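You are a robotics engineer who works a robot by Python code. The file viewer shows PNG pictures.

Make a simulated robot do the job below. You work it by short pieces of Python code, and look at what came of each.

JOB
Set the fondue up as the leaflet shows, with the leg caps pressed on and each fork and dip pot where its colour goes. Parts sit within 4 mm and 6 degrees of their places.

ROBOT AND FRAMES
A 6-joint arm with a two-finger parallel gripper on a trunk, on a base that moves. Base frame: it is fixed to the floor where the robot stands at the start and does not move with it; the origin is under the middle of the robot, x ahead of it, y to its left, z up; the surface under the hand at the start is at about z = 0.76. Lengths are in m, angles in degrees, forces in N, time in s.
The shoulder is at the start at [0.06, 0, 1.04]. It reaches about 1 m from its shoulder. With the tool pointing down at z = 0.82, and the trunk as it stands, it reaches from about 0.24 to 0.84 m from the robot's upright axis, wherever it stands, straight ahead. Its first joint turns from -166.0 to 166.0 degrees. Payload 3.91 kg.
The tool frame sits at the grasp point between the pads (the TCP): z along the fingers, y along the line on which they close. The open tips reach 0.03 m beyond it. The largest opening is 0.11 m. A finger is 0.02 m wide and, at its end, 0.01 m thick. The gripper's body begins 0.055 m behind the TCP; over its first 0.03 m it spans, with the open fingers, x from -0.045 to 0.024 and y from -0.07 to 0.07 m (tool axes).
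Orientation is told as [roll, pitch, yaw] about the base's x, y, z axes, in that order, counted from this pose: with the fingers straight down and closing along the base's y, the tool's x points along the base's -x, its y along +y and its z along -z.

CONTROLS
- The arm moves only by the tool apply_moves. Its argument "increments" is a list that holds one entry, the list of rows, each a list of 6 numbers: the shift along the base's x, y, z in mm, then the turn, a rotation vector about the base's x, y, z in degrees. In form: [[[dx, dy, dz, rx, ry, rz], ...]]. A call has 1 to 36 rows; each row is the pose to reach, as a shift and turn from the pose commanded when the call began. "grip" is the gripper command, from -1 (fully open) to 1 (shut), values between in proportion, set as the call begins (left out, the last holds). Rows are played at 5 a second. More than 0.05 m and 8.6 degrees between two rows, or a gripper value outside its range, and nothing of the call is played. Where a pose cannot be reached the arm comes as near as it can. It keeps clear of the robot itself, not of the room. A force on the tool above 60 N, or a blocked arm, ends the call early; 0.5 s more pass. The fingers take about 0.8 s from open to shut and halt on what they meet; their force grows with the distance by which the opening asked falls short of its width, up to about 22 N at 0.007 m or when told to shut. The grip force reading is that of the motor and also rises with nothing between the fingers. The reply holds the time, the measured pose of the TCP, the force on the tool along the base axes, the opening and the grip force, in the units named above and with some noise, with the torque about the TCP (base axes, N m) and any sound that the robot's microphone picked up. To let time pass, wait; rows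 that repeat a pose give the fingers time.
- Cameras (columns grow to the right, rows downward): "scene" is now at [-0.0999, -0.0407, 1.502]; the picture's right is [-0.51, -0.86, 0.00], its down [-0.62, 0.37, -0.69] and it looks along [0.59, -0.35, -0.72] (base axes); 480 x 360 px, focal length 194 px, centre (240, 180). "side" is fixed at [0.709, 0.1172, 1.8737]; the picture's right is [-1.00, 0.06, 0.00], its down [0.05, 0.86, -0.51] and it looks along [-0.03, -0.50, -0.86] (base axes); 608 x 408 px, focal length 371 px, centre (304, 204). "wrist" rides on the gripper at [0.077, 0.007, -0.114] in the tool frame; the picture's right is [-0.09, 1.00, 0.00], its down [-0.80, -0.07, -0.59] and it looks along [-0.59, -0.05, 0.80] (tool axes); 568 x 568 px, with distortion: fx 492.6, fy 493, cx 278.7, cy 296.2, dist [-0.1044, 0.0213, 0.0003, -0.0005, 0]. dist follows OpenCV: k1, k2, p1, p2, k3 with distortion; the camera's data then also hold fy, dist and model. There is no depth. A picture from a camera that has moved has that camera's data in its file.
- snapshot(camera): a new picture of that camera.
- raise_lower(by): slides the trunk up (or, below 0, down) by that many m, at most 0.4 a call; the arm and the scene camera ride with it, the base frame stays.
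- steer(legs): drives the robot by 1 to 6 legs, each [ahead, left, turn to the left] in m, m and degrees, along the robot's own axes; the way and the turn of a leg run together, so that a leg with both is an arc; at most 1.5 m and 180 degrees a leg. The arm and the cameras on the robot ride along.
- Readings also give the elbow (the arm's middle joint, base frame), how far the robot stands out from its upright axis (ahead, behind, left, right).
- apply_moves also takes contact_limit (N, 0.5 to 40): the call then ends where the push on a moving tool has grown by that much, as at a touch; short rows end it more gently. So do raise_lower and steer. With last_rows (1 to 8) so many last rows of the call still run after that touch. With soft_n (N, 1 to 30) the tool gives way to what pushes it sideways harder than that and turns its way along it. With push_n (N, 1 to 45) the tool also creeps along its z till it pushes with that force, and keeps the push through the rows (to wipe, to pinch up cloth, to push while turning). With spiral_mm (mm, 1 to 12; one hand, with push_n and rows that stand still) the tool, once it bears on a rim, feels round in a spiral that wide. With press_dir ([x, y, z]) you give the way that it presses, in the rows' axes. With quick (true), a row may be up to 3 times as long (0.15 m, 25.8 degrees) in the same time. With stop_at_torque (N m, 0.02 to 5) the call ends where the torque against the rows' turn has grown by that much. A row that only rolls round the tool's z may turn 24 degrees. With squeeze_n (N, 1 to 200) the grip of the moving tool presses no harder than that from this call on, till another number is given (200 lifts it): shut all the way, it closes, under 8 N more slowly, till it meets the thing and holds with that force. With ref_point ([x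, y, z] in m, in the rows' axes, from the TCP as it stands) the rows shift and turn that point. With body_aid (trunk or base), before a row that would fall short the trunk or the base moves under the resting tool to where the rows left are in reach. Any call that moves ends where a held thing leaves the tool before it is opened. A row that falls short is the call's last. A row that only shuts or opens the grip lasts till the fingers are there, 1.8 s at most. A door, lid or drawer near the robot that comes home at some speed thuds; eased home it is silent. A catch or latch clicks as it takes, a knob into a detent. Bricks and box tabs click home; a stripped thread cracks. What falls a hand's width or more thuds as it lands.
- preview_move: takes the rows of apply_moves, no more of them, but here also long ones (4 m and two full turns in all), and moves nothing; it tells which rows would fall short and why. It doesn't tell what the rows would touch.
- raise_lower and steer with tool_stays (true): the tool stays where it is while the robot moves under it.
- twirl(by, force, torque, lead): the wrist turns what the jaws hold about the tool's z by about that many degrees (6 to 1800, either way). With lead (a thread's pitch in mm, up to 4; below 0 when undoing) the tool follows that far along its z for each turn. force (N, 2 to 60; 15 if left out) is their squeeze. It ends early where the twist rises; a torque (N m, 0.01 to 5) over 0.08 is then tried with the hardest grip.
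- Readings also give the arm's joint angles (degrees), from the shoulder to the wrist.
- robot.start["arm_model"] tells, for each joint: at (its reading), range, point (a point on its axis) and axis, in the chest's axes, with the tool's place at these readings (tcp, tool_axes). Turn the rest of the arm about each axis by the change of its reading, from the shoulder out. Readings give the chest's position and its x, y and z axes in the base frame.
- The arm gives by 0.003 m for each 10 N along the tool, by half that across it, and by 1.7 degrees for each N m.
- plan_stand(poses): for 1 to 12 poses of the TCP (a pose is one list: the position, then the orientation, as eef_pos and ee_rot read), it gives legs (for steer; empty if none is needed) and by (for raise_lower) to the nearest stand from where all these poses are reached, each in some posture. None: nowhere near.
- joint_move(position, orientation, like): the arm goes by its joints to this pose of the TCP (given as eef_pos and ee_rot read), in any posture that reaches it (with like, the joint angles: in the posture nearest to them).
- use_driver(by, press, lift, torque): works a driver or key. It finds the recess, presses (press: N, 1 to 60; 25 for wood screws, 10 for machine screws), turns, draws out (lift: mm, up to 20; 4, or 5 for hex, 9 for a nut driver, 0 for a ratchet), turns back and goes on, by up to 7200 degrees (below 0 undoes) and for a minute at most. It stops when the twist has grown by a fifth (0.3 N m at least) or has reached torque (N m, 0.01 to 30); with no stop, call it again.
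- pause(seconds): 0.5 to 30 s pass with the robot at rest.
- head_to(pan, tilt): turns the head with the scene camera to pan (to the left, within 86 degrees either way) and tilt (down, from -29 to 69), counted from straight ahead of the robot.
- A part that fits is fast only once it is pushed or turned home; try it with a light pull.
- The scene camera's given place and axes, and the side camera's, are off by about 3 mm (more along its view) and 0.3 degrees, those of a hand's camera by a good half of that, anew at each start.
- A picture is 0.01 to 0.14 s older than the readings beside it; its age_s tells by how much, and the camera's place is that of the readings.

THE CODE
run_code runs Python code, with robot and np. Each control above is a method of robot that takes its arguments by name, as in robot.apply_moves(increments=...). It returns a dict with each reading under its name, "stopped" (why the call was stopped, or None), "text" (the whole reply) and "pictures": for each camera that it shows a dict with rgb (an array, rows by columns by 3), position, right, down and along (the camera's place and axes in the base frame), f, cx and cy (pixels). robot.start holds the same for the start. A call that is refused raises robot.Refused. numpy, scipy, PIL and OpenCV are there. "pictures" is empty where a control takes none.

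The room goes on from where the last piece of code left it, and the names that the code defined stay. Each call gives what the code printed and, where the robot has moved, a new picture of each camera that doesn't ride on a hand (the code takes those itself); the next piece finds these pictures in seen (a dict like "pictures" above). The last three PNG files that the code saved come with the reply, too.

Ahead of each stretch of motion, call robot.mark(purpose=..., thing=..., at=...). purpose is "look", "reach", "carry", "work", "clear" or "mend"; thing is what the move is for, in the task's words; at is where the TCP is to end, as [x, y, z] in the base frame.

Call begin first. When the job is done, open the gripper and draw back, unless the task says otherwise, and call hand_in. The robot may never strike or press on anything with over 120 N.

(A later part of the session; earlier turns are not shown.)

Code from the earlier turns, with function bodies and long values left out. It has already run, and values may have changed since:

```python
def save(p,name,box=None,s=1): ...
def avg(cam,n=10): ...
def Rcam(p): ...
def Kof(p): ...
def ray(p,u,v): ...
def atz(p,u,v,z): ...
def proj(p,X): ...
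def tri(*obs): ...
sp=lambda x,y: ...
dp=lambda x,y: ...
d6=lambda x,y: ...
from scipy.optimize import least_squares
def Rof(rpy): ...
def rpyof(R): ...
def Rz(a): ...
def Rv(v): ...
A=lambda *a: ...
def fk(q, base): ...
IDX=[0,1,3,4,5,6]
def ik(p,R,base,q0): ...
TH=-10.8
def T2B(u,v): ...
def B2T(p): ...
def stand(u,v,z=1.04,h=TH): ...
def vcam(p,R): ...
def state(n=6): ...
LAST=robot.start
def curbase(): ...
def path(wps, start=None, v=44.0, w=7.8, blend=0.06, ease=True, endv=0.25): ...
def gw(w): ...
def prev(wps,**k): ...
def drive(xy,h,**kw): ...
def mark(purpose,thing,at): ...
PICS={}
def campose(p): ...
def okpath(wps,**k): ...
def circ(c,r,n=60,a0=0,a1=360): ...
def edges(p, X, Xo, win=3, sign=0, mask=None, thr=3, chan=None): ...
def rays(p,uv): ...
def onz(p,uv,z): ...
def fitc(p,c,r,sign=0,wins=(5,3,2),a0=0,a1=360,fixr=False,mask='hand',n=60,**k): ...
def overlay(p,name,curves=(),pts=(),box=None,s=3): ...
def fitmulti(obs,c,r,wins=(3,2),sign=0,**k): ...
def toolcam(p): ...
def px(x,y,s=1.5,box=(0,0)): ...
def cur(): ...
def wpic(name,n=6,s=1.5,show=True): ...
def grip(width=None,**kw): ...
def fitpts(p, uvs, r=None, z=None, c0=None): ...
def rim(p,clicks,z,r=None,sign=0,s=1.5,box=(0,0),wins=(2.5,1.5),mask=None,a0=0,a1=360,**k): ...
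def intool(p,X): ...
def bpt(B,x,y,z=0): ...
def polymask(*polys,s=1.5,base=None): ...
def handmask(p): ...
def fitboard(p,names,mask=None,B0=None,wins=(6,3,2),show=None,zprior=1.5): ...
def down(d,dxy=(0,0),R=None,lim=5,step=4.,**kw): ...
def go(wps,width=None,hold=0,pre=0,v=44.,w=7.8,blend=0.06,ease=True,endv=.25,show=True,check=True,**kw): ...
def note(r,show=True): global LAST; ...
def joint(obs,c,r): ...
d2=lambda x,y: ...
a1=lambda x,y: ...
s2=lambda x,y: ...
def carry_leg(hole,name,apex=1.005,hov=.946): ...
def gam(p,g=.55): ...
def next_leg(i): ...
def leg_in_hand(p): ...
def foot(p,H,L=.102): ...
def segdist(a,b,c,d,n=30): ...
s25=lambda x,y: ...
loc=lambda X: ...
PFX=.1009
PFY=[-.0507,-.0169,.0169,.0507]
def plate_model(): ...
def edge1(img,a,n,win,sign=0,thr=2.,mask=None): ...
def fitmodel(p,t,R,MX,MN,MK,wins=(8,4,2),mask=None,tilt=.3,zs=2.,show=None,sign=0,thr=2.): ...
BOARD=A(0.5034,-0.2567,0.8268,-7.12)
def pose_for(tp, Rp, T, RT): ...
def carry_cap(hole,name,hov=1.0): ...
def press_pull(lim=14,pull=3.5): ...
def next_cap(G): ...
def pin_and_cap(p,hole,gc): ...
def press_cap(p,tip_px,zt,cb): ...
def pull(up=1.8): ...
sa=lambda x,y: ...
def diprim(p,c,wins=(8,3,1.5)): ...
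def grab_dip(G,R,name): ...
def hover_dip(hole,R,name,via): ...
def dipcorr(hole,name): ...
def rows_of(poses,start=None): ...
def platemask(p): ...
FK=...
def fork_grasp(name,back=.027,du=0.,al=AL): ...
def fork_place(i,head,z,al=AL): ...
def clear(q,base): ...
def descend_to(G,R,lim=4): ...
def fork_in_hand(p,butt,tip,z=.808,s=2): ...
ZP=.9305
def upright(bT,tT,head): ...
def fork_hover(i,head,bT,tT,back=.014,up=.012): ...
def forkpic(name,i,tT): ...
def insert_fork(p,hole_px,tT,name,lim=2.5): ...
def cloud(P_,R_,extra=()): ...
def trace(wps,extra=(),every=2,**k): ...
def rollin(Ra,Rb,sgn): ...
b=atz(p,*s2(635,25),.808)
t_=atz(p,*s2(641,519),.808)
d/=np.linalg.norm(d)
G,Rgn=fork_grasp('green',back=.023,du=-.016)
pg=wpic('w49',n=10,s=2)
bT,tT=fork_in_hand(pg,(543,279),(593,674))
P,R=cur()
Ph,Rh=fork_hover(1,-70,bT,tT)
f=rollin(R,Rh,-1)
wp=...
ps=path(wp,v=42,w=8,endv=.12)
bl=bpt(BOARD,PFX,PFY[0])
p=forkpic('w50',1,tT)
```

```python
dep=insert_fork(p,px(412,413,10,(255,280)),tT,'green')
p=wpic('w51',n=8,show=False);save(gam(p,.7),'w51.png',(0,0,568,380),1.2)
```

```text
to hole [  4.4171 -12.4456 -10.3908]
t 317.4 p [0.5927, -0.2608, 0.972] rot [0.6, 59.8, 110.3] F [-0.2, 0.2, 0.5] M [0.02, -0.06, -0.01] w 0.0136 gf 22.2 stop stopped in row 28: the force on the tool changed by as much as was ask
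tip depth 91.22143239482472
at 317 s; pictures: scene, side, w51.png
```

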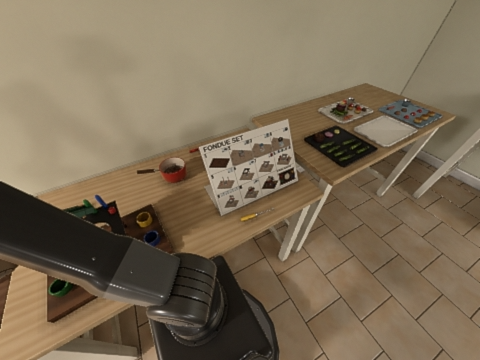

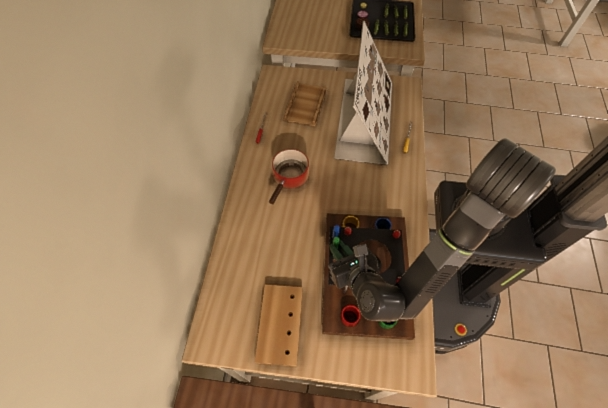

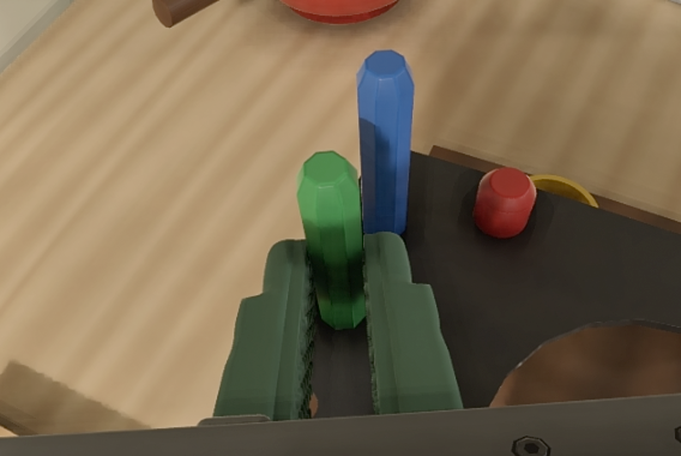

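```python
base=curbase()
for al in (60,63,66):
  for dy in (0,8,14):
    P_,R_=fork_grasp('yellow',back=.024,al=al);gp=P_+R_[:,2]*.0295;R_=Rz(dy)@R_;P_=gp-R_[:,2]*.0295
    out=[]
    for dz in (0,.05,.12):
        q_,e=ik(P_+A(0,0,dz),R_,base,[48,46,0,131,-110,28,160]);out.append((q_[IDX].round().tolist(),round(float(e),1)))
    print(al,dy,out)
```

```text
60 0 [([48.0, 46.0, 131.0, -122.0, 28.0, 172.0], 6.6), ([46.0, 37.0, 133.0, -111.0, 25.0, 162.0], 0.0), ([38.0, 24.0, 131.0, -72.0, 27.0, 128.0], 0.0)]
60 8 [([52.0, 46.0, 132.0, -134.0, 27.0, 172.0], 8.6), ([52.0, 37.0, 134.0, -128.0, 23.0, 165.0], 0.0), ([42.0, 23.0, 134.0, -84.0, 22.0, 128.0], 0.0)]
60 14 [([56.0, 46.0, 132.0, -144.0, 27.0, 172.0], 9.6), ([56.0, 36.0, 134.0, -140.0, 22.0, 168.0], 0.0), ([47.0, 22.0, 135.0, -96.0, 18.0, 130.0], 0.0)]
63 0 [([50.0, 46.0, 131.0, -124.0, 25.0, 172.0], 2.7), ([47.0, 36.0, 133.0, -106.0, 22.0, 155.0], 0.0), ([38.0, 24.0, 130.0, -63.0, 27.0, 118.0], 0.0)]
63 8 [([54.0, 45.0, 131.0, -136.0, 24.0, 172.0], 4.4), ([52.0, 36.0, 133.0, -122.0, 20.0, 159.0], 0.0), ([41.0, 23.0, 132.0, -71.0, 21.0, 116.0], 0.0)]
63 14 [([57.0, 45.0, 131.0, -145.0, 23.0, 172.0], 5.4), ([57.0, 35.0, 133.0, -135.0, 18.0, 162.0], 0.0), ([44.0, 22.0, 133.0, -79.0, 17.0, 115.0], 0.0)]
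66 0 [([52.0, 45.0, 130.0, -125.0, 21.0, 171.0], 0.0), ([47.0, 36.0, 132.0, -97.0, 19.0, 147.0], 0.0), ([38.0, 23.0, 128.0, -52.0, 27.0, 108.0], 0.0)]
66 8 [([56.0, 45.0, 131.0, -138.0, 20.0, 172.0], 0.5), ([52.0, 35.0, 133.0, -114.0, 16.0, 151.0], 0.0), ([40.0, 22.0, 130.0, -57.0, 22.0, 103.0], 0.0)]
66 14 [([59.0, 44.0, 130.0, -147.0, 19.0, 172.0], 1.5), ([56.0, 35.0, 133.0, -127.0, 14.0, 155.0], 0.0), ([42.0, 22.0, 131.0, -60.0, 19.0, 100.0], 0.0)]
at 317 s; pictures: none, as the robot has not moved
```

```python
TB=lambda u,v,z:np.r_[T2B(u,v),z]
P,R=cur();Gy,Ry_=fork_grasp('yellow',back=.024);Gy[2]=.8338;print(B2T(Gy),rpyof(Ry_))
f=rollin(R,Ry_,1)
wpy=[(P-R[:,2]*.04,R,.015),(P-R[:,2]*.05+A(0,0,.06),f(.1),.04),(TB(.60,-.33,1.06),f(.5),.06),(TB(.52,-.49,1.0),f(.82),.06),(Gy+A(0,0,.11),Ry_)]
trace(wpy,v=42,w=8,endv=.4);print(okpath(wpy,v=42,w=8,endv=.4))
```

```text
[ 0.412  -0.6599] [   0.      -30.     -109.4832]
roll 210 tilt 40
0 [-54.  47.  95. -54.  79. -35.] 0.0 lf 0.407 0.401 tcp [ 0.623 -0.134  0.98 ] maxu 0.661 zplate 0.956 zpot -
2 [-57.  44.  92. -49.  84. -31.] 0.0 lf 0.407 0.421 tcp [ 0.611 -0.113  1.019] maxu 0.648 zplate 0.992 zpot -
4 [-56.  40.  90. -47.  87. -20.] 0.0 lf 0.407 0.419 tcp [ 0.608 -0.119  1.055] maxu 0.647 zplate 1.022 zpot -
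6 [-53.  37.  94. -46.  85.  -6.] 0.0 lf 0.407 0.384 tcp [ 0.607 -0.159  1.058] maxu 0.657 zplate 1.021 zpot -
8 [-49.  34.  98. -45.  83.   8.] 0.0 lf 0.407 0.339 tcp [ 0.605 -0.2    1.058] maxu 0.662 zplate 1.019 zpot -
10 [-44.  30. 102. -44.  79.  21.] 0.0 lf 0.407 0.294 tcp [ 0.604 -0.241  1.059] maxu 0.661 zplate 1.018 zpot -
12 [-39.  27. 105. -44.  75.  33.] 0.0 lf 0.398 0.251 tcp [ 0.602 -0.282  1.059] maxu 0.654 zplate 1.047 zpot -
14 [-34.  24. 109. -44.  71.  45.] 0.0 lf 0.356 0.21 tcp [ 0.598 -0.323  1.058] maxu 0.641 zplate 1.055 zpot -
16 [-29.  22. 113. -44.  67.  59.] 0.0 lf 0.318 0.174 tcp [ 0.584 -0.361  1.048] maxu 0.627 zplate 1.079 zpot -
18 [-24.  21. 117. -45.  63.  72.] 0.0 lf 0.281 0.138 tcp [ 0.566 -0.399  1.034] maxu 0.624 zplate - zpot -
20 [-18.  20. 120. -45.  58.  85.] 0.0 lf 0.246 0.109 tcp [ 0.547 -0.436  1.02 ] maxu 0.616 zplate - zpot -
22 [-10.  19. 124. -47.  53.  97.] 0.0 lf 0.212 0.088 tcp [ 0.528 -0.474  1.006] maxu 0.601 zplate - zpot -
24 [  2.  20. 128. -52.  45. 108.] 0.0 lf 0.179 0.049 tcp [ 0.496 -0.527  0.988] maxu 0.569 zplate - zpot -
26 [ 20.  22. 132. -64.  35. 121.] 0.0 lf 0.162 0.071 tcp [ 0.454 -0.594  0.966] maxu 0.523 zplate - zpot -
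28 [ 35.  25. 132. -75.  28. 130.] 0.0 lf 0.172 0.088 tcp [ 0.421 -0.646  0.948] maxu 0.489 zplate - zpot -
29 [ 39.  26. 132. -78.  26. 133.] 0.0 lf 0.178 0.1 tcp [ 0.412 -0.66   0.944] maxu 0.482 zplate - zpot -
every row is in reach
at 317 s; pictures: scene, side
```

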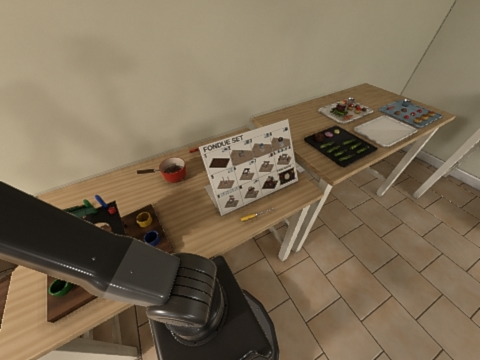

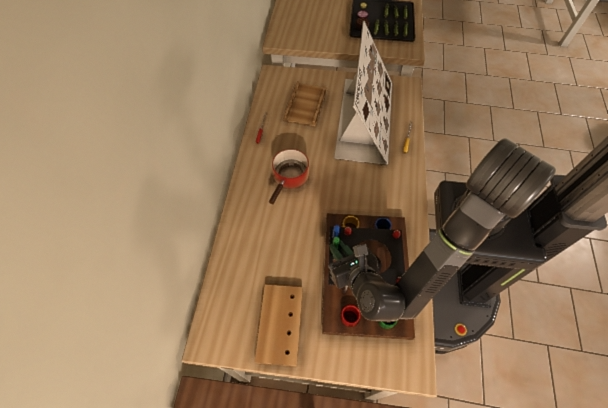

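```python
mark('clear','green fork',P-R[:,2]*.04);grip(.028)
mark('reach','yellow fork',Gy)
wpy=[(P-R[:,2]*.04,R,.015),(P-R[:,2]*.05+A(0,0,.07),f(.1),.04),(TB(.58,-.33,1.07),f(.5),.06),(TB(.49,-.49,1.0),f(.82),.06),(Gy+A(0,0,.11),Ry_)]
go(wpy,v=42,w=8,endv=.4)
note(robot.raise_lower(by=-0.06))
p=wpic('w52',n=10,s=2)
```

```text
t 318.2 p [0.5935, -0.2619, 0.9729] rot [0.7, 59.8, 110.4] F [-0.1, -0.4, 1.1] M [0.01, 0.0, 0.0] w 0.0285 gf 0.0 stop 
    ['mean force: [-0.05, 0.21, -0.03]']
t 324.9 p [0.2819, -0.7253, 0.9421] rot [-0.2, -29.9, -109.5] F [0.6, 0.2, -0.6] M [0.0, -0.02, 0.0] w 0.0285 gf 0.1 stop 
t 326.2 p [0.2817, -0.7242, 0.8835] rot [-0.2, -30.0, -109.4] F [-0.5, -0.4, -0.4] M [-0.02, -0.01, 0.02] w 0.0285 gf 0.0 stop
at 326 s; pictures: scene, side, w52.png
```

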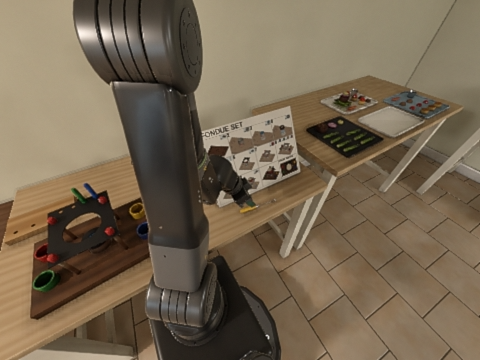

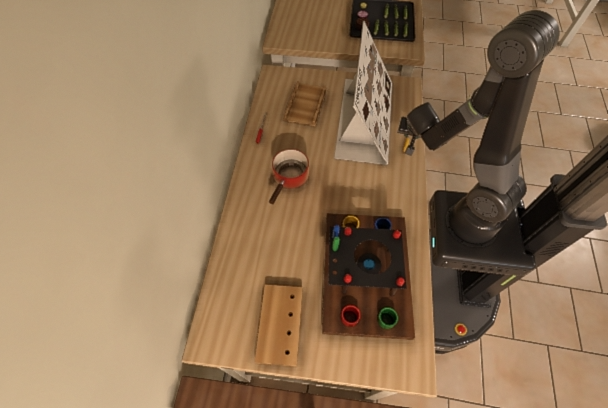

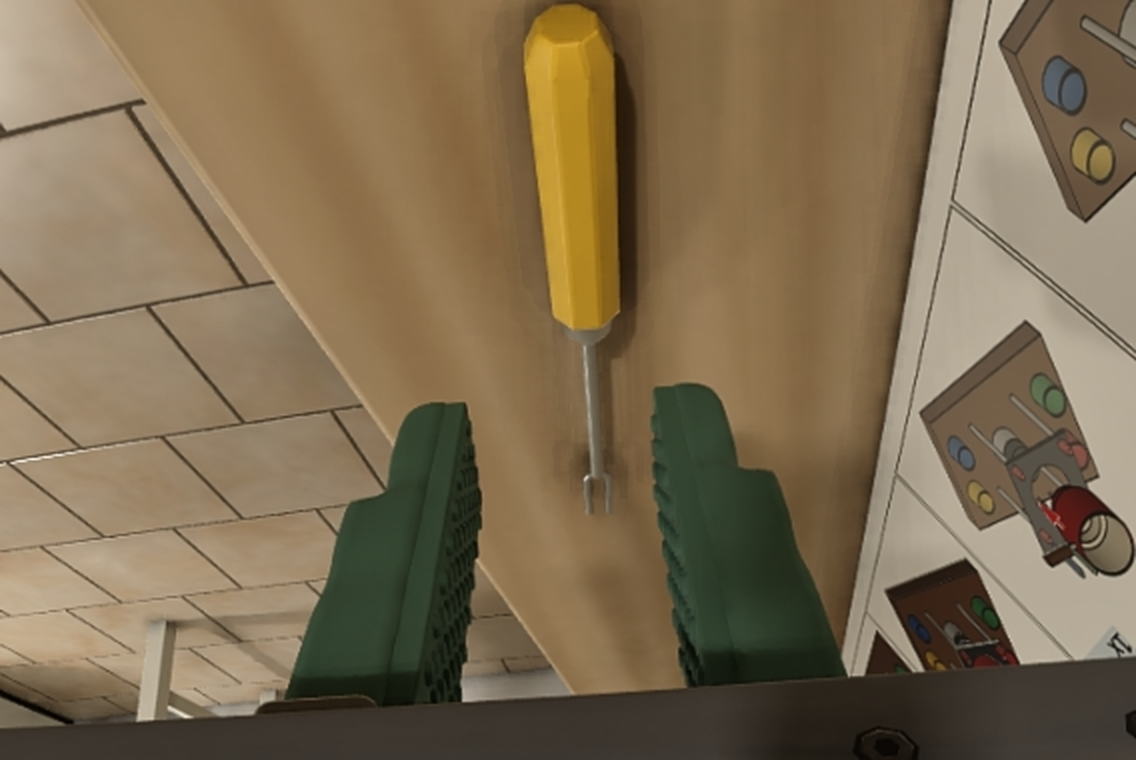

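```python
def take_fork(p,name,butt,tip,du=0.,back=.025):
    b=atz(p,*s2(*butt),.808);t_=atz(p,*s2(*tip),.808);print(B2T(b),B2T(t_),np.linalg.norm(b-t_))
    d=B2T(t_-b);d/=np.linalg.norm(d);FK[name]=(B2T(b)+d*.0635,B2T(t_))
    G,R_=fork_grasp(name,back=back,du=du);G[2]=.8338;print(B2T(G),rpyof(R_),okpath([(G,R_)]));mark('reach',name+' fork',G)
    P,R=cur();r=down(P[2]-G[2],(G-P)[:2],R_,lim=4,step=5)
    assert cur()[0][2]<.837
    r=grip();return wpic('f_'+name,n=10,s=2)
py_=take_fork(PICS['w52'],'yellow',(568,23),(599,514));print(LAST['joint angles'])
```

```text
[ 0.4227 -0.6352] [ 0.3974 -0.7901] 0.15701566576464063
[ 0.4189 -0.6586] [   0.      -30.     -110.0766] every row is in reach
t 329.3 p [0.2882, -0.7223, 0.8324] rot [-0.4, -29.9, -109.7] F [-0.4, 0.4, 0.4] M [0.06, -0.01, 0.04] w 0.0285 gf 0.0 stop 
t 330.0 p [0.287, -0.7232, 0.8316] rot [-0.4, -29.9, -109.7] F [-0.1, -0.1, 0.2] M [-0.03, 0.01, 0.02] w 0.0135 gf 21.9 stop 
    ['mean force: [0.3, -0.12, -0.01]']
[42.7, 35.7, 0.0, 133.2, -103.1, 25.5, 157.2]
at 330 s; pictures: scene, side, f_yellow.png
```

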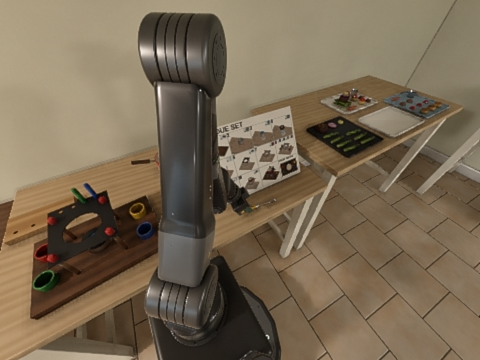

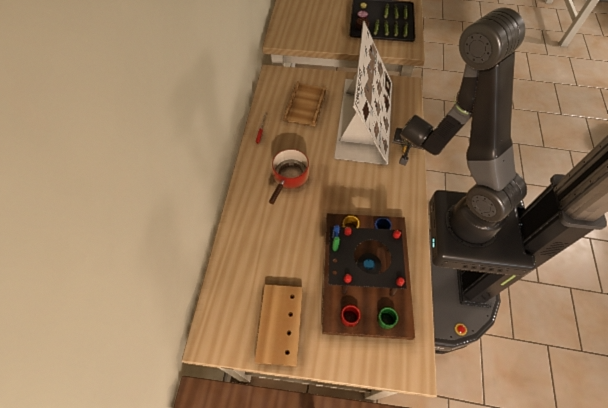

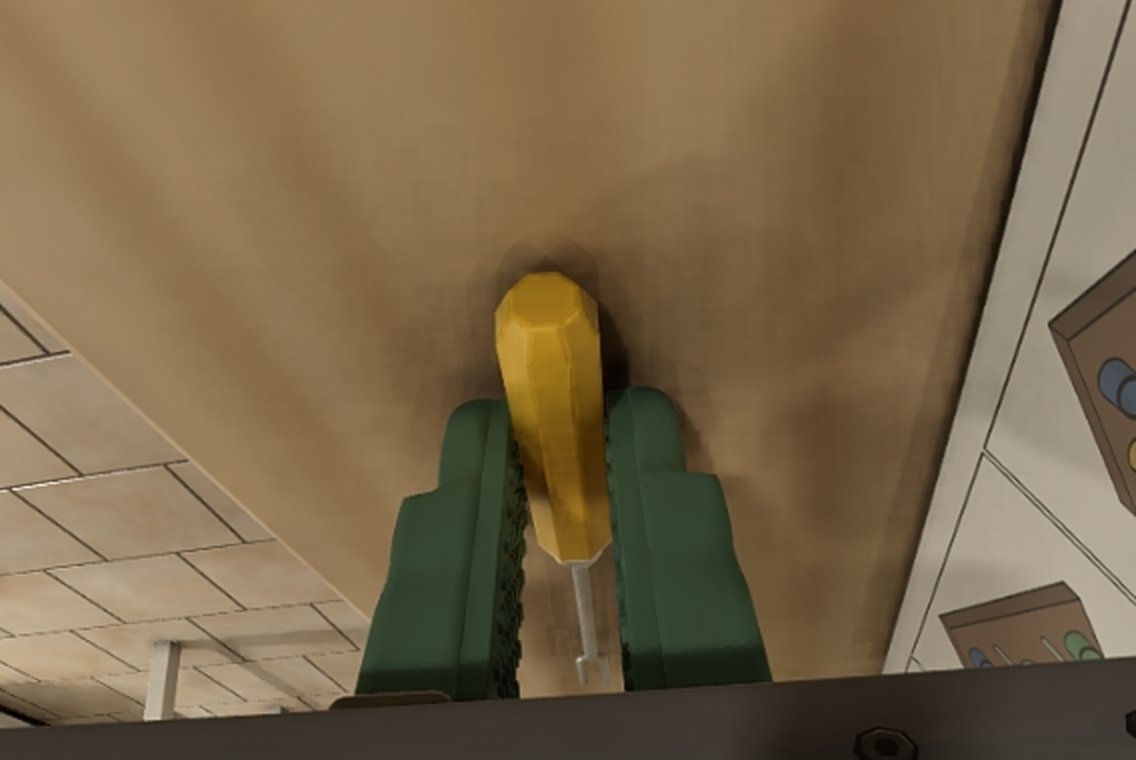

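```python
bT,tT=fork_in_hand(py_,(546,299),(594,684))
P,R=cur();Ph,Rh=fork_hover(2,-70,bT,tT);f=rollin(R,Rh,-1)
wp=[(P+A(0,0,.07),R,.04),(TB(.48,-.47,1.0),f(.06),.06),(TB(.57,-.31,1.10),f(.4),.06),(TB(.61,-.15,1.135),f(.8),.05),(Ph+A(0,0.005,.04),Rh,.025),(Ph,Rh)]
def forkdist(ps,n):
    return [round(min(segdist(a+b@tT,a+b@bT,bpt(BOARD,PFX,PFY[i],.104),bpt(BOARD,PFX,PFY[i],.168)) for a,b in ps),3) for i in range(n)]
trace(wp,extra=[tT,bT],v=42,w=8,endv=.12,every=3);print(forkdist(path(wp,v=42,w=8,endv=.12),2),okpath(wp,v=42,w=8,endv=.12))
```

```text
butt [ 0.4226 -0.6333] tip [ 0.3976 -0.7848] len 0.15358892468668775
tool butt [0.0327 0.0006 0.0078] tip [-0.1038 -0.0001  0.0862] dir [-0.8673 -0.0046  0.4978]
roll -210 tilt 40
0 [ 41.  33. 133. -94.  25. 149.] 0.0 lf 0.124 0.056 tcp [ 0.418 -0.657  0.848] maxu 0.489 zplate - zpot -
3 [ 21.  17. 130. -53.  38. 119.] 0.0 lf 0.152 0.06 tcp [ 0.435 -0.607  0.928] maxu 0.504 zplate - zpot -
6 [ -5.   9. 125. -36.  59. 115.] 0.0 lf 0.204 0.08 tcp [ 0.47  -0.501  0.984] maxu 0.538 zplate - zpot -
9 [-20.   8. 117. -33.  72. 104.] 0.0 lf 0.259 0.051 tcp [ 0.501 -0.432  1.024] maxu 0.576 zplate - zpot -
12 [-29.  10. 110. -34.  80.  86.] 0.0 lf 0.31 0.085 tcp [ 0.531 -0.38   1.057] maxu 0.607 zplate 1.084 zpot -
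15 [-36.  13. 102. -35.  86.  65.] 0.0 lf 0.364 0.173 tcp [ 0.56  -0.327  1.089] maxu 0.666 zplate 1.09 zpot -
18 [-41.  17.  96. -37.  91.  44.] 0.0 lf 0.382 0.257 tcp [ 0.578 -0.279  1.107] maxu 0.693 zplate 1.103 zpot -
21 [-46.  21.  92. -40.  95.  24.] 0.0 lf 0.382 0.304 tcp [ 0.589 -0.235  1.117] maxu 0.699 zplate 1.076 zpot -
24 [-50.  25.  87. -43.  97.   2.] 0.0 lf 0.382 0.352 tcp [ 0.6   -0.19   1.126] maxu 0.692 zplate 1.086 zpot -
27 [-53.  28.  83. -46.  98. -20.] 0.0 lf 0.382 0.399 tcp [ 0.611 -0.147  1.133] maxu 0.675 zplate 1.014 zpot -
30 [-56.  32.  81. -50.  99. -42.] 0.0 lf 0.382 0.421 tcp [ 0.618 -0.117  1.123] maxu 0.653 zplate 0.992 zpot -
33 [-57.  36.  82. -52.  97. -54.] 0.0 lf 0.382 0.434 tcp [ 0.623 -0.1    1.095] maxu 0.661 zplate 0.963 zpot -
35 [-57.  37.  83. -51.  95. -52.] 0.0 lf 0.382 0.431 tcp [ 0.624 -0.102  1.075] maxu 0.661 zplate 0.942 zpot -
[np.float64(0.057), np.float64(0.044)] every row is in reach
at 330 s; pictures: scene, side
```

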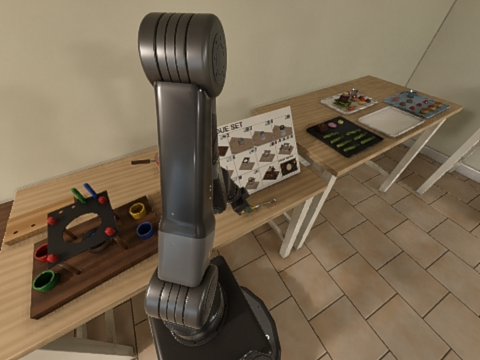

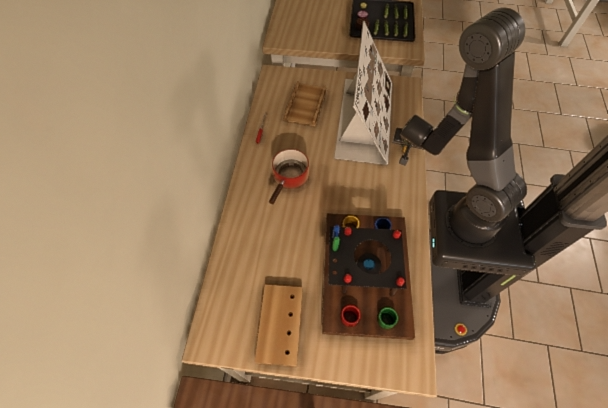

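```python
def fork_in_hand(p,butt,tip,s=2):
    z=least_squares(lambda z:np.linalg.norm(atz(p,*px(*butt,s),z[0])-atz(p,*px(*tip,s),z[0]))-.1572,[.808],x_scale=.001).x[0]
    z=.808+.75*(z-.808);b=atz(p,*px(*butt,s),z);t_=atz(p,*px(*tip,s),z)
    bT,tT=intool(p,b),intool(p,t_);print('z',z,'tool butt',bT,'tip',tT,'dir',(tT-bT)/np.linalg.norm(tT-bT));return bT,tT
bT,tT=fork_in_hand(py_,(546,299),(594,684))
Ph,Rh=fork_hover(2,-70,bT,tT)
wp=[(P+A(0,0,.07),R,.04),(TB(.475,-.47,1.0),f(.05),.06),(TB(.565,-.31,1.10),f(.4),.06),(TB(.61,-.15,1.135),f(.8),.05),(Ph+A(0,0.005,.04),Rh,.025),(Ph,Rh)]
mark('carry','yellow fork',Ph-A(0,0,.105))
go(wp,v=42,w=8,endv=.12)
p=forkpic('w53',2,tT)
```

```text
z 0.8065346323829727 tool butt [0.032  0.0005 0.0099] tip [-0.1036 -0.0002  0.0877] dir [-0.8673 -0.0046  0.4978]
t 335.0 p [0.507, -0.3914, 1.108] rot [-41.4, -8.8, -8.0] F [-0.5, -0.3, -0.2] M [0.03, 0.02, -0.02] w 0.0135 gf 22.0 stop 
t 339.9 p [0.5929, -0.2149, 1.0788] rot [0.3, 60.0, 109.8] F [-0.1, 0.3, 0.1] M [0.02, 0.01, -0.01] w 0.0135 gf 21.9 stop
at 340 s; pictures: scene, side, w53.png, a.png
```

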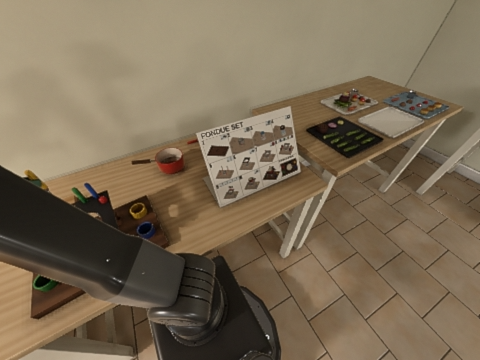

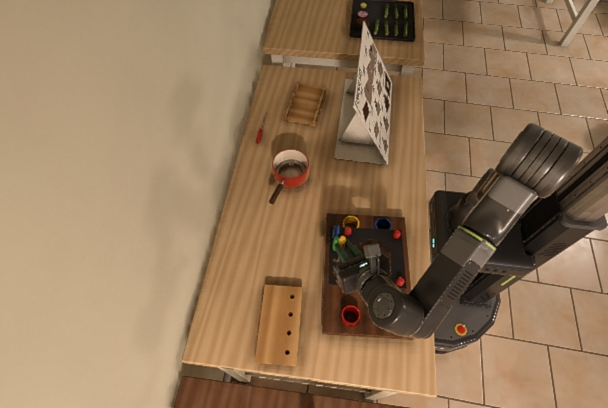

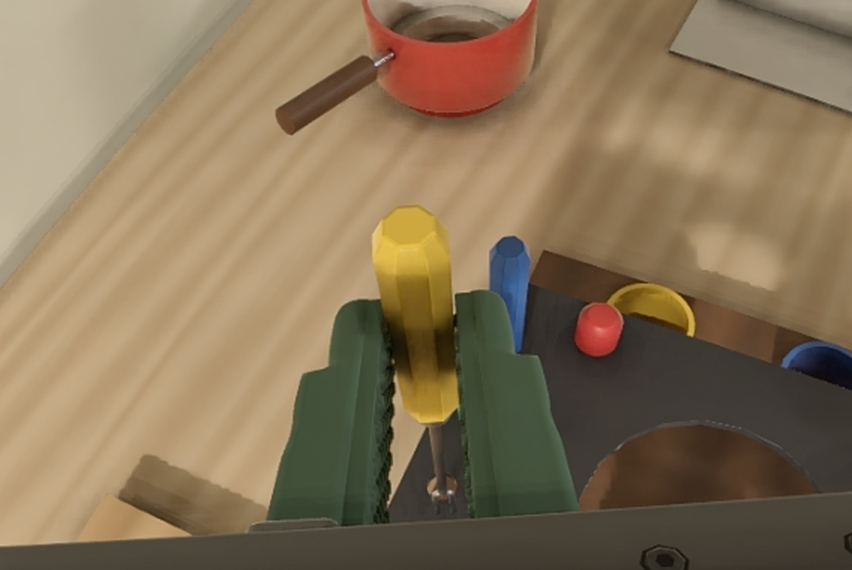

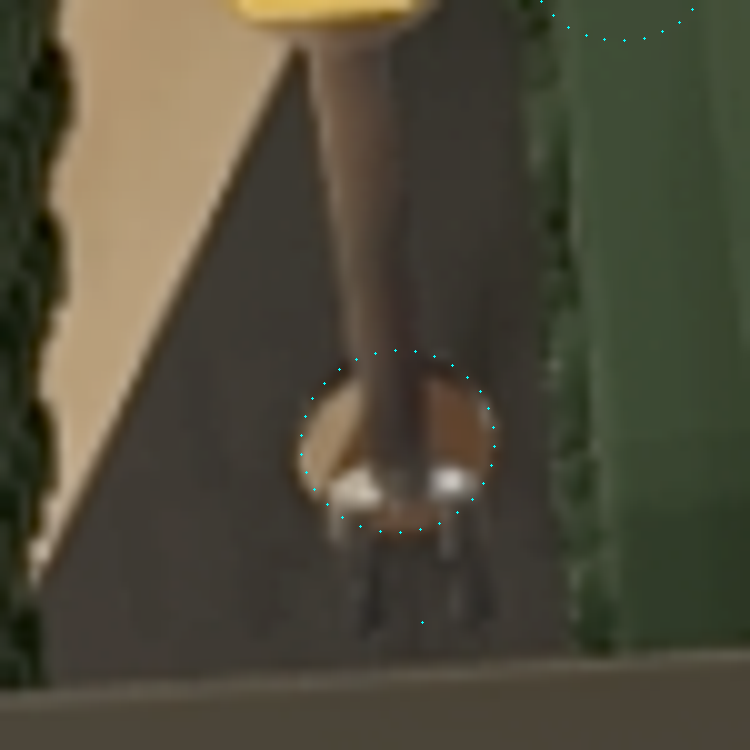

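```python
dep=insert_fork(p,px(395,446,10,(255,280)),tT,'yellow')
p=wpic('w54',n=8,show=False);save(gam(p,.7),'w54.png',(0,0,568,380),1.2)
FK['red']=(A(.9615,-.673),A(.9592,-.767))
P,R=cur();Gr,Rr_=fork_grasp('red',back=.025);Gr[2]=.8338;f=rollin(R,Rr_,1)
wpr=[(P-R[:,2]*.04,R,.015),(P-R[:,2]*.05+A(.02,0,.07),f(.1),.04),(TB(.78,-.26,1.06),f(.55),.08),(TB(.92,-.52,1.0),f(.92),.06),(Gr+A(0,0.005,.10),Rr_,.03),(Gr+A(0,0,.048),Rr_)]
trace(wpr,v=42,w=8,endv=.15,every=3);print(okpath(wpr+[(Gr,Rr_)],v=42,w=8))
```

```text
to hole [  6.354  -14.0965 -13.9703]
t 341.8 p [0.5996, -0.2303, 1.0662] rot [0.4, 60.0, 109.8] F [-0.2, -0.7, -0.1] M [-0.03, 0.04, -0.01] w 0.0135 gf 22.0 stop stopped in row 7: the force on the tool changed by as much as was aske
tip depth -2.0322247315782693
roll 204 tilt 37
0 [-57.  37.  83. -51.  95. -51.] 0.0 lf 0.382 0.432 tcp [ 0.623 -0.101  1.074] maxu 0.661 zplate 1.05 zpot -
3 [-57.  35.  71. -49. 103. -44.] 0.0 lf 0.382 0.465 tcp [ 0.626 -0.076  1.146] maxu 0.662 zplate 1.115 zpot -
6 [-51.  36.  70. -48. 101. -24.] 0.0 lf 0.382 0.432 tcp [ 0.662 -0.113  1.139] maxu 0.712 zplate 1.102 zpot -
9 [-44.  37.  71. -46.  96.  -3.] 0.0 lf 0.382 0.388 tcp [ 0.701 -0.162  1.113] maxu 0.758 zplate 1.117 zpot -
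12 [-36.  39.  70. -44.  90.  16.] 0.0 lf 0.382 0.343 tcp [ 0.74  -0.21   1.087] maxu 0.791 zplate 1.115 zpot -
15 [-29.  41.  69. -42.  84.  35.] 0.0 lf 0.382 0.306 tcp [ 0.78  -0.263  1.062] maxu 0.813 zplate 1.107 zpot -
18 [-20.  45.  64. -40.  81.  51.] 0.0 lf 0.372 0.269 tcp [ 0.823 -0.339  1.042] maxu 0.88 zplate - zpot -
21 [-11.  51.  55. -38.  80.  64.] 0.0 lf 0.317 0.238 tcp [ 0.866 -0.421  1.023] maxu 0.937 zplate - zpot 1.003
24 [ -2.  59.  41. -33.  82.  77.] 0.0 lf 0.253 0.237 tcp [ 0.91  -0.503  1.003] maxu 0.98 zplate - zpot 1.046
27 [  6.  72.  22. -31.  85.  84.] 0.0 lf 0.177 0.263 tcp [ 0.95  -0.599  0.951] maxu 1.013 zplate - zpot -
30 [  8.  79.  15. -30.  83.  86.] 0.0 lf 0.147 0.282 tcp [ 0.962 -0.633  0.888] maxu 1.024 zplate - zpot -
31 [  8.  80.  15. -30.  82.  87.] 0.0 lf 0.147 0.284 tcp [ 0.962 -0.633  0.882] maxu 1.024 zplate - zpot -
every row is in reach
at 342 s; pictures: scene, side, w54.png
```

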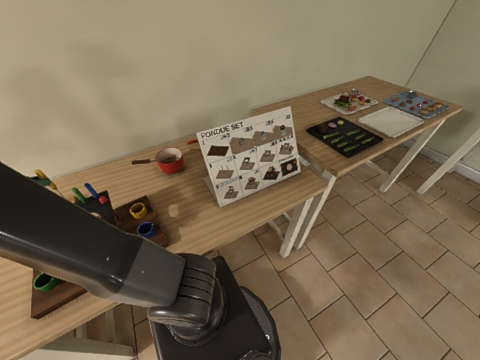

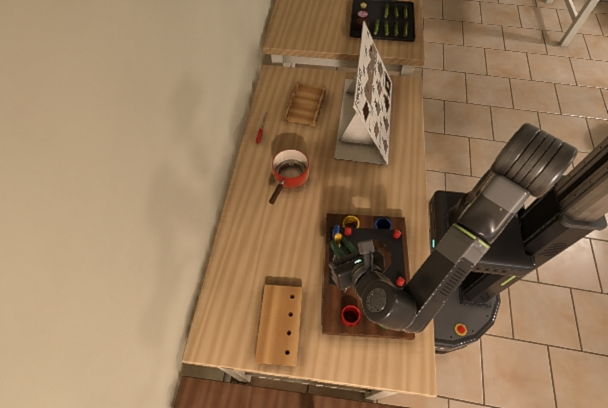

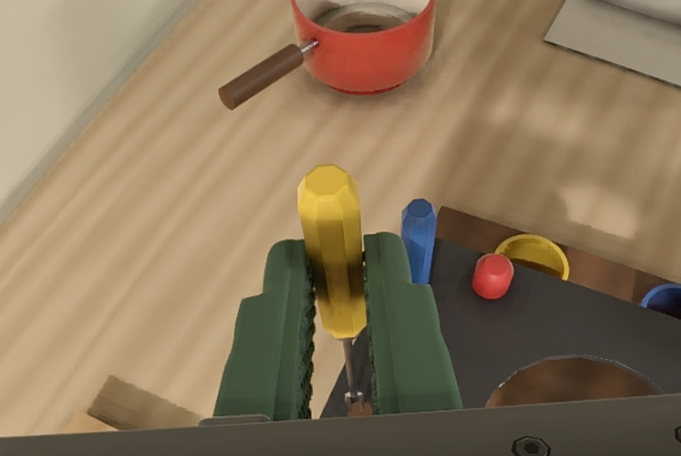

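```python
p=forkpic('w55',2,tT);import os;os.remove('w55.png')
```

```text
at 342 s; pictures: a.png
```

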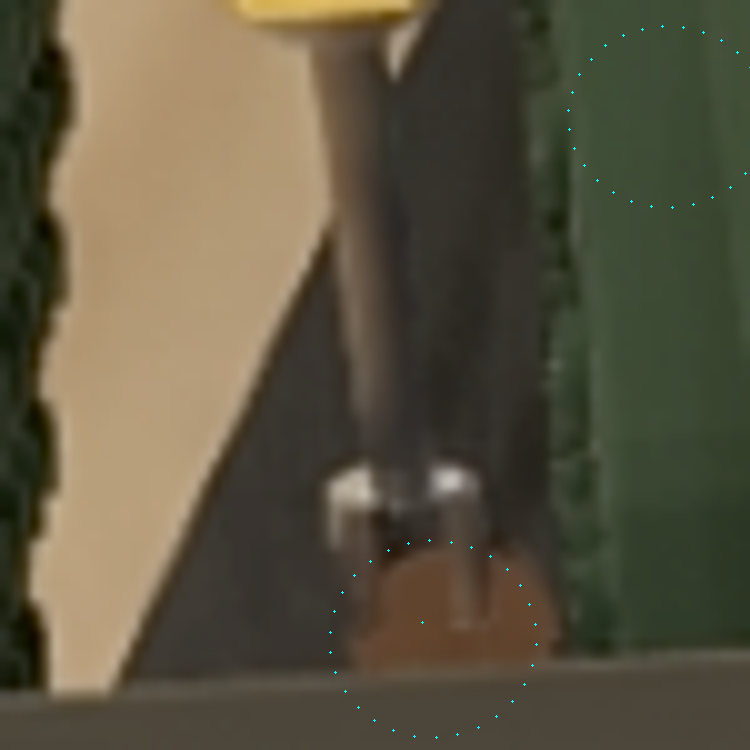

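```python
P,R=cur();d=(atz(p,*px(455,637,10,(255,280)),ZP)-atz(p,*px(421,630,10,(255,280)),ZP))*1000*.85;print(d)
mark('work','yellow fork',P+d/1000-A(0,0,.094))
rows=[[d[0]*.6,d[1]*.6,.5,0,0,0],[d[0],d[1],.3,0,0,0]]+[[d[0],d[1],-z,0,0,0] for z in [1.5,4,8]+list(np.arange(13,89,5.))+[91,94,97,100]]
r=note(robot.apply_moves(increments=[[[float(x) for x in w] for w in rows]],contact_limit=2.5))
P,R=cur();dep=(ZP-(P+R@tT)[2])*1000;print('tip depth',dep)
p=wpic('w56',n=8,show=False);save(gam(p,.7),'w56.png',(0,0,568,380),1.2)
```

```text
[-1.6197 -0.0999  0.    ]
t 347.2 p [0.5979, -0.2292, 0.9748] rot [0.4, 60.0, 109.8] F [-0.5, 0.8, -0.2] M [0.04, 0.04, -0.02] w 0.0135 gf 22.5 stop stopped in row 24: the force on the tool changed by as much as was ask
tip depth 90.1373634769097
at 347 s; pictures: scene, side, w56.png
```

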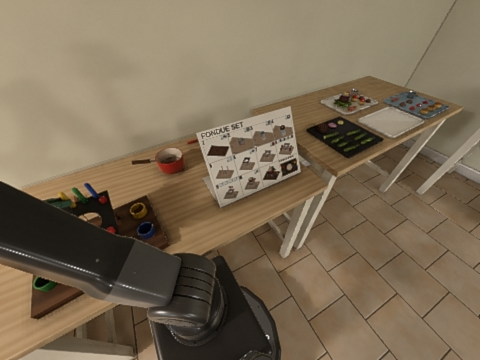

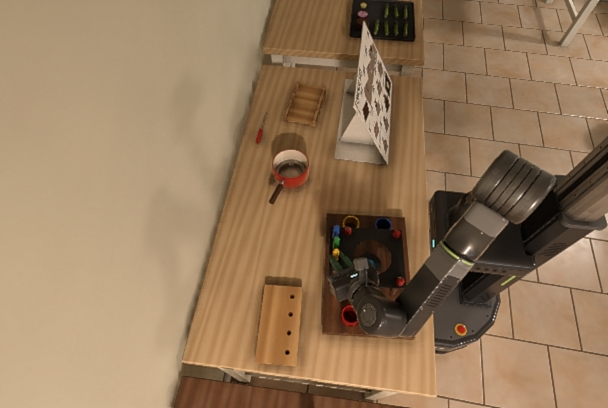

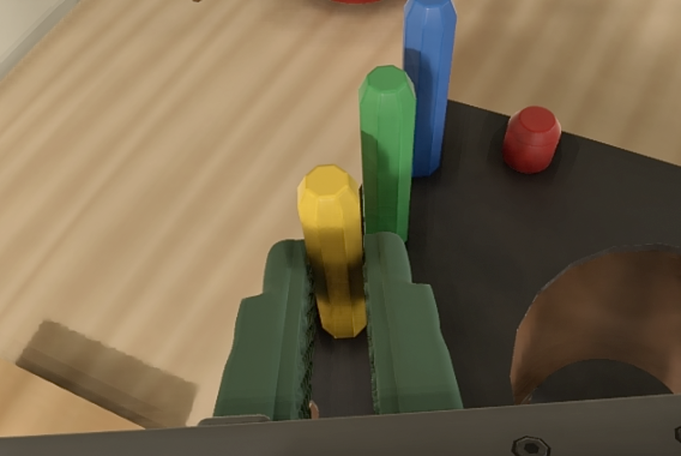

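```python
P,R=cur();f=rollin(R,Rr_,1)
wpr=[(P-R[:,2]*.04,R,.015),(P-R[:,2]*.05+A(.02,0,.07),f(.1),.04),(TB(.78,-.24,1.06),f(.55),.08),(TB(.92,-.52,1.0),f(.92),.06),(Gr+A(0,0.005,.10),Rr_,.03),(Gr+A(0,0,.048),Rr_)]
ps=path(wpr,v=42,w=8,endv=.15)
print(min(min(segdist(x,x,bpt(BOARD,PFX,PFY[i],.104),bpt(BOARD,PFX,PFY[i],.168),12) for x in cloud(a,b) for i in range(3)) for a,b in ps[3:14]))
mark('clear','yellow fork',P-R[:,2]*.04);grip(.028)
mark('reach','red fork',Gr)
go(wpr,v=42,w=8,endv=.15)
p=wpic('w57',n=10,s=2)
```

```text
roll 204 tilt 37
0.03816872922096607
t 347.8 p [0.5973, -0.2296, 0.9727] rot [0.4, 60.1, 110.0] F [-0.2, -0.1, 0.0] M [-0.03, 0.0, -0.01] w 0.0282 gf 0.1 stop 
    ['mean force: [0.42, 0.01, 0.09]']
t 355.4 p [0.8261, -0.8022, 0.8821] rot [-0.3, -30.1, -102.3] F [0.5, -1.1, -0.1] M [0.02, -0.03, 0.03] w 0.0282 gf 0.1 stop
at 355 s; pictures: scene, side, w57.png
```

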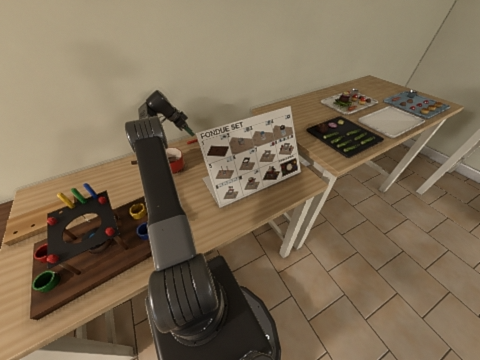

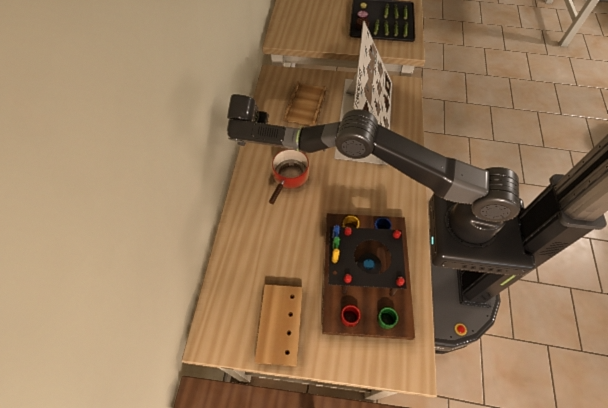

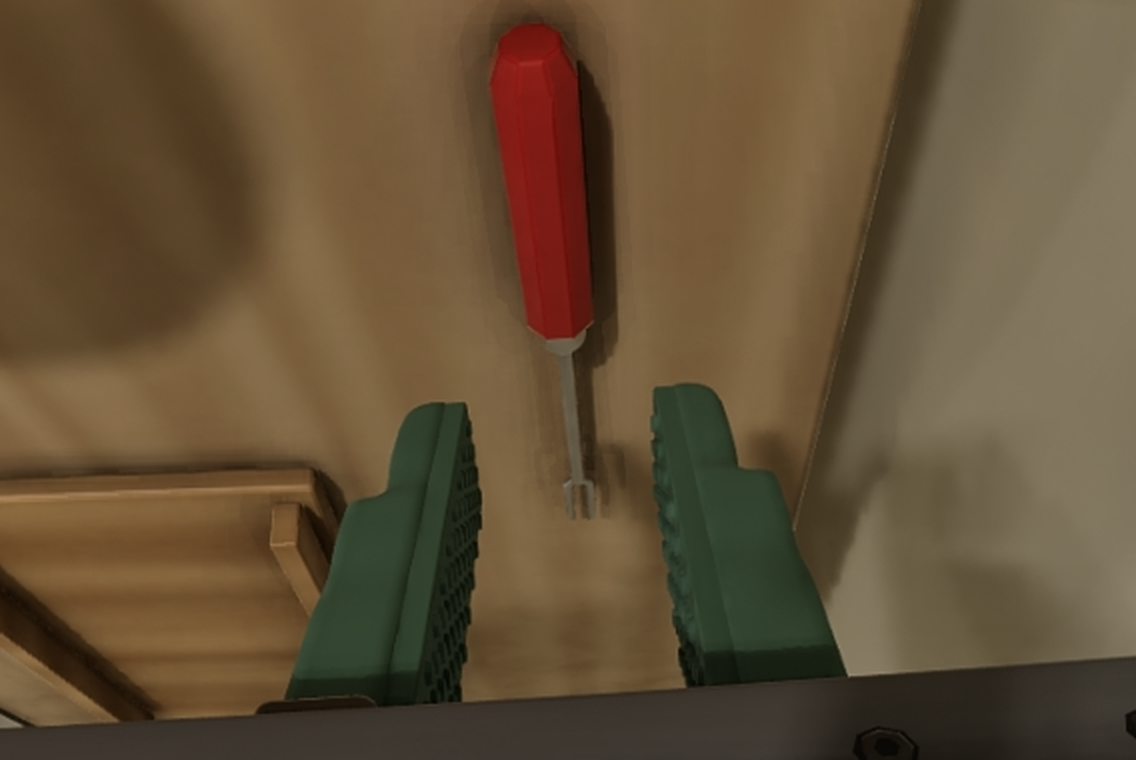

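```python
pr=take_fork(PICS['w57'],'red',(531,43),(582,519));print(LAST['joint angles'])
```

```text
[ 0.9635 -0.611 ] [ 0.9583 -0.7669] 0.15594889507934798
[ 0.9627 -0.6348] [  -0.      -30.     -102.7348] every row is in reach
t 357.9 p [0.8265, -0.8033, 0.8339] rot [-0.3, -30.1, -102.2] F [1.0, 0.1, -0.4] M [0.02, -0.03, -0.02] w 0.0282 gf 0.1 stop 
t 358.6 p [0.827, -0.8034, 0.8339] rot [0.1, -29.9, -102.9] F [0.0, -0.8, 1.4] M [0.0, 0.01, 0.02] w 0.0134 gf 22.3 stop 
    ['mean force: [0.08, 0.12, 0.19]']
[8.1, 81.7, 0.0, 18.5, -30.4, 77.9, 90.0]
at 359 s; pictures: scene, side, f_red.png
```

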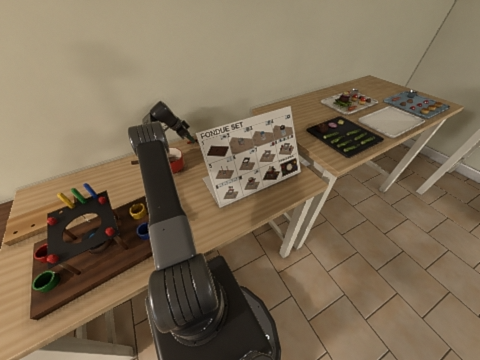

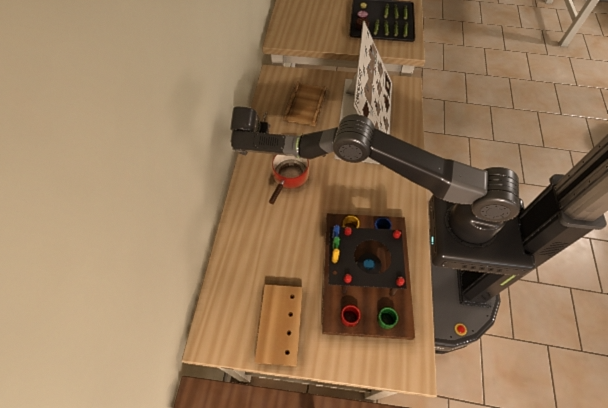

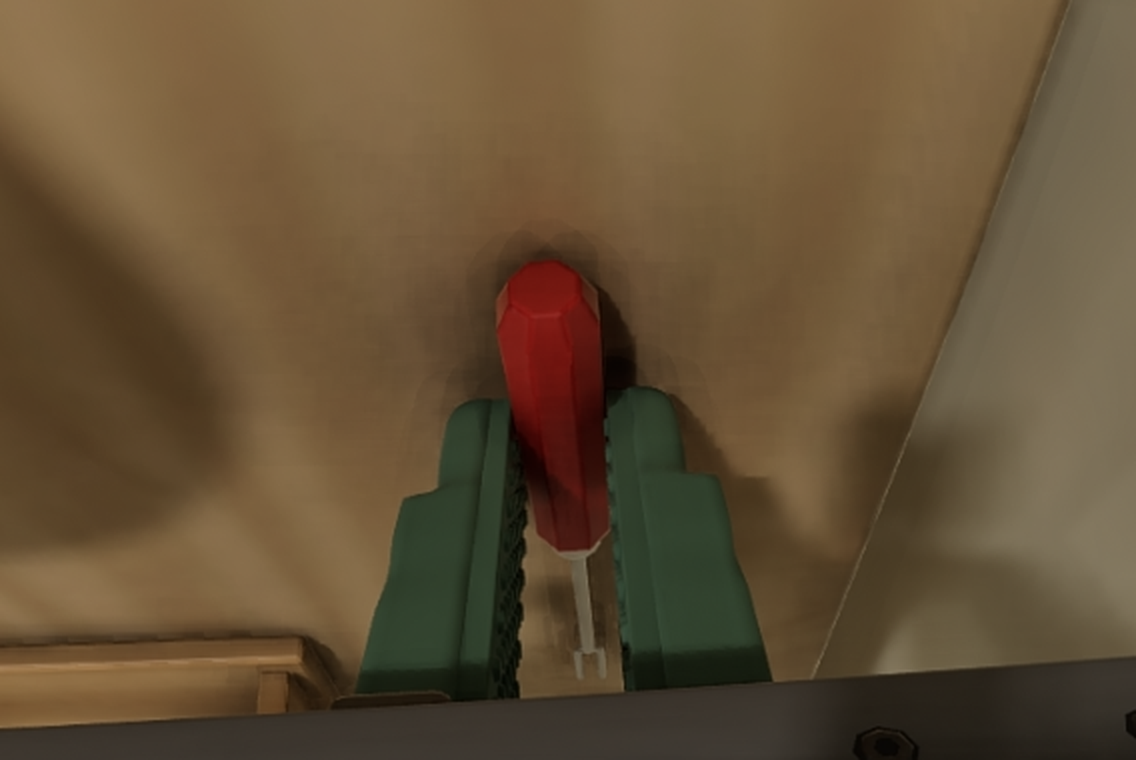

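```python
bT,tT=fork_in_hand(pr,(545,287),(592,679))
P,R=cur();Ph,Rh=fork_hover(3,-70,bT,tT);f=rollin(R,Rh,-1)
wp=[(P+A(-.004,0,.07),R,.04),(TB(.90,-.45,1.01),f(.1),.06),(TB(.77,-.20,1.10),f(.6),.08),(Ph+A(0.008,0.004,.035),Rh,.03),(Ph,Rh)]
ps=path(wp,v=42,w=8,endv=.12);fd=forkdist(ps,3);mu=max((cloud(a,b,[tT,bT])@Rz(-TH).T)[:,0].max() for a,b in ps);print(len(ps),fd,mu)
assert min(fd)>.035 and mu<1.03
mark('carry','red fork',Ph-A(0,0,.105))
go(wp,v=42,w=8,endv=.12)
p=forkpic('w58',3,tT)
```

```text
z 0.8084314547328132 tool butt [0.0333 0.0005 0.0108] tip [-0.1032 -0.0007  0.0894] dir [-0.8665 -0.0075  0.4991]
roll -205 tilt 37
35 [np.float64(0.107), np.float64(0.078), np.float64(0.047)] 1.0246855200156026
t 366.7 p [0.5983, -0.1789, 1.0754] rot [1.0, 60.0, 110.7] F [0.2, -0.2, 0.0] M [0.02, -0.03, -0.01] w 0.0134 gf 22.4 stop
at 367 s; pictures: scene, side, w58.png, a.png
```

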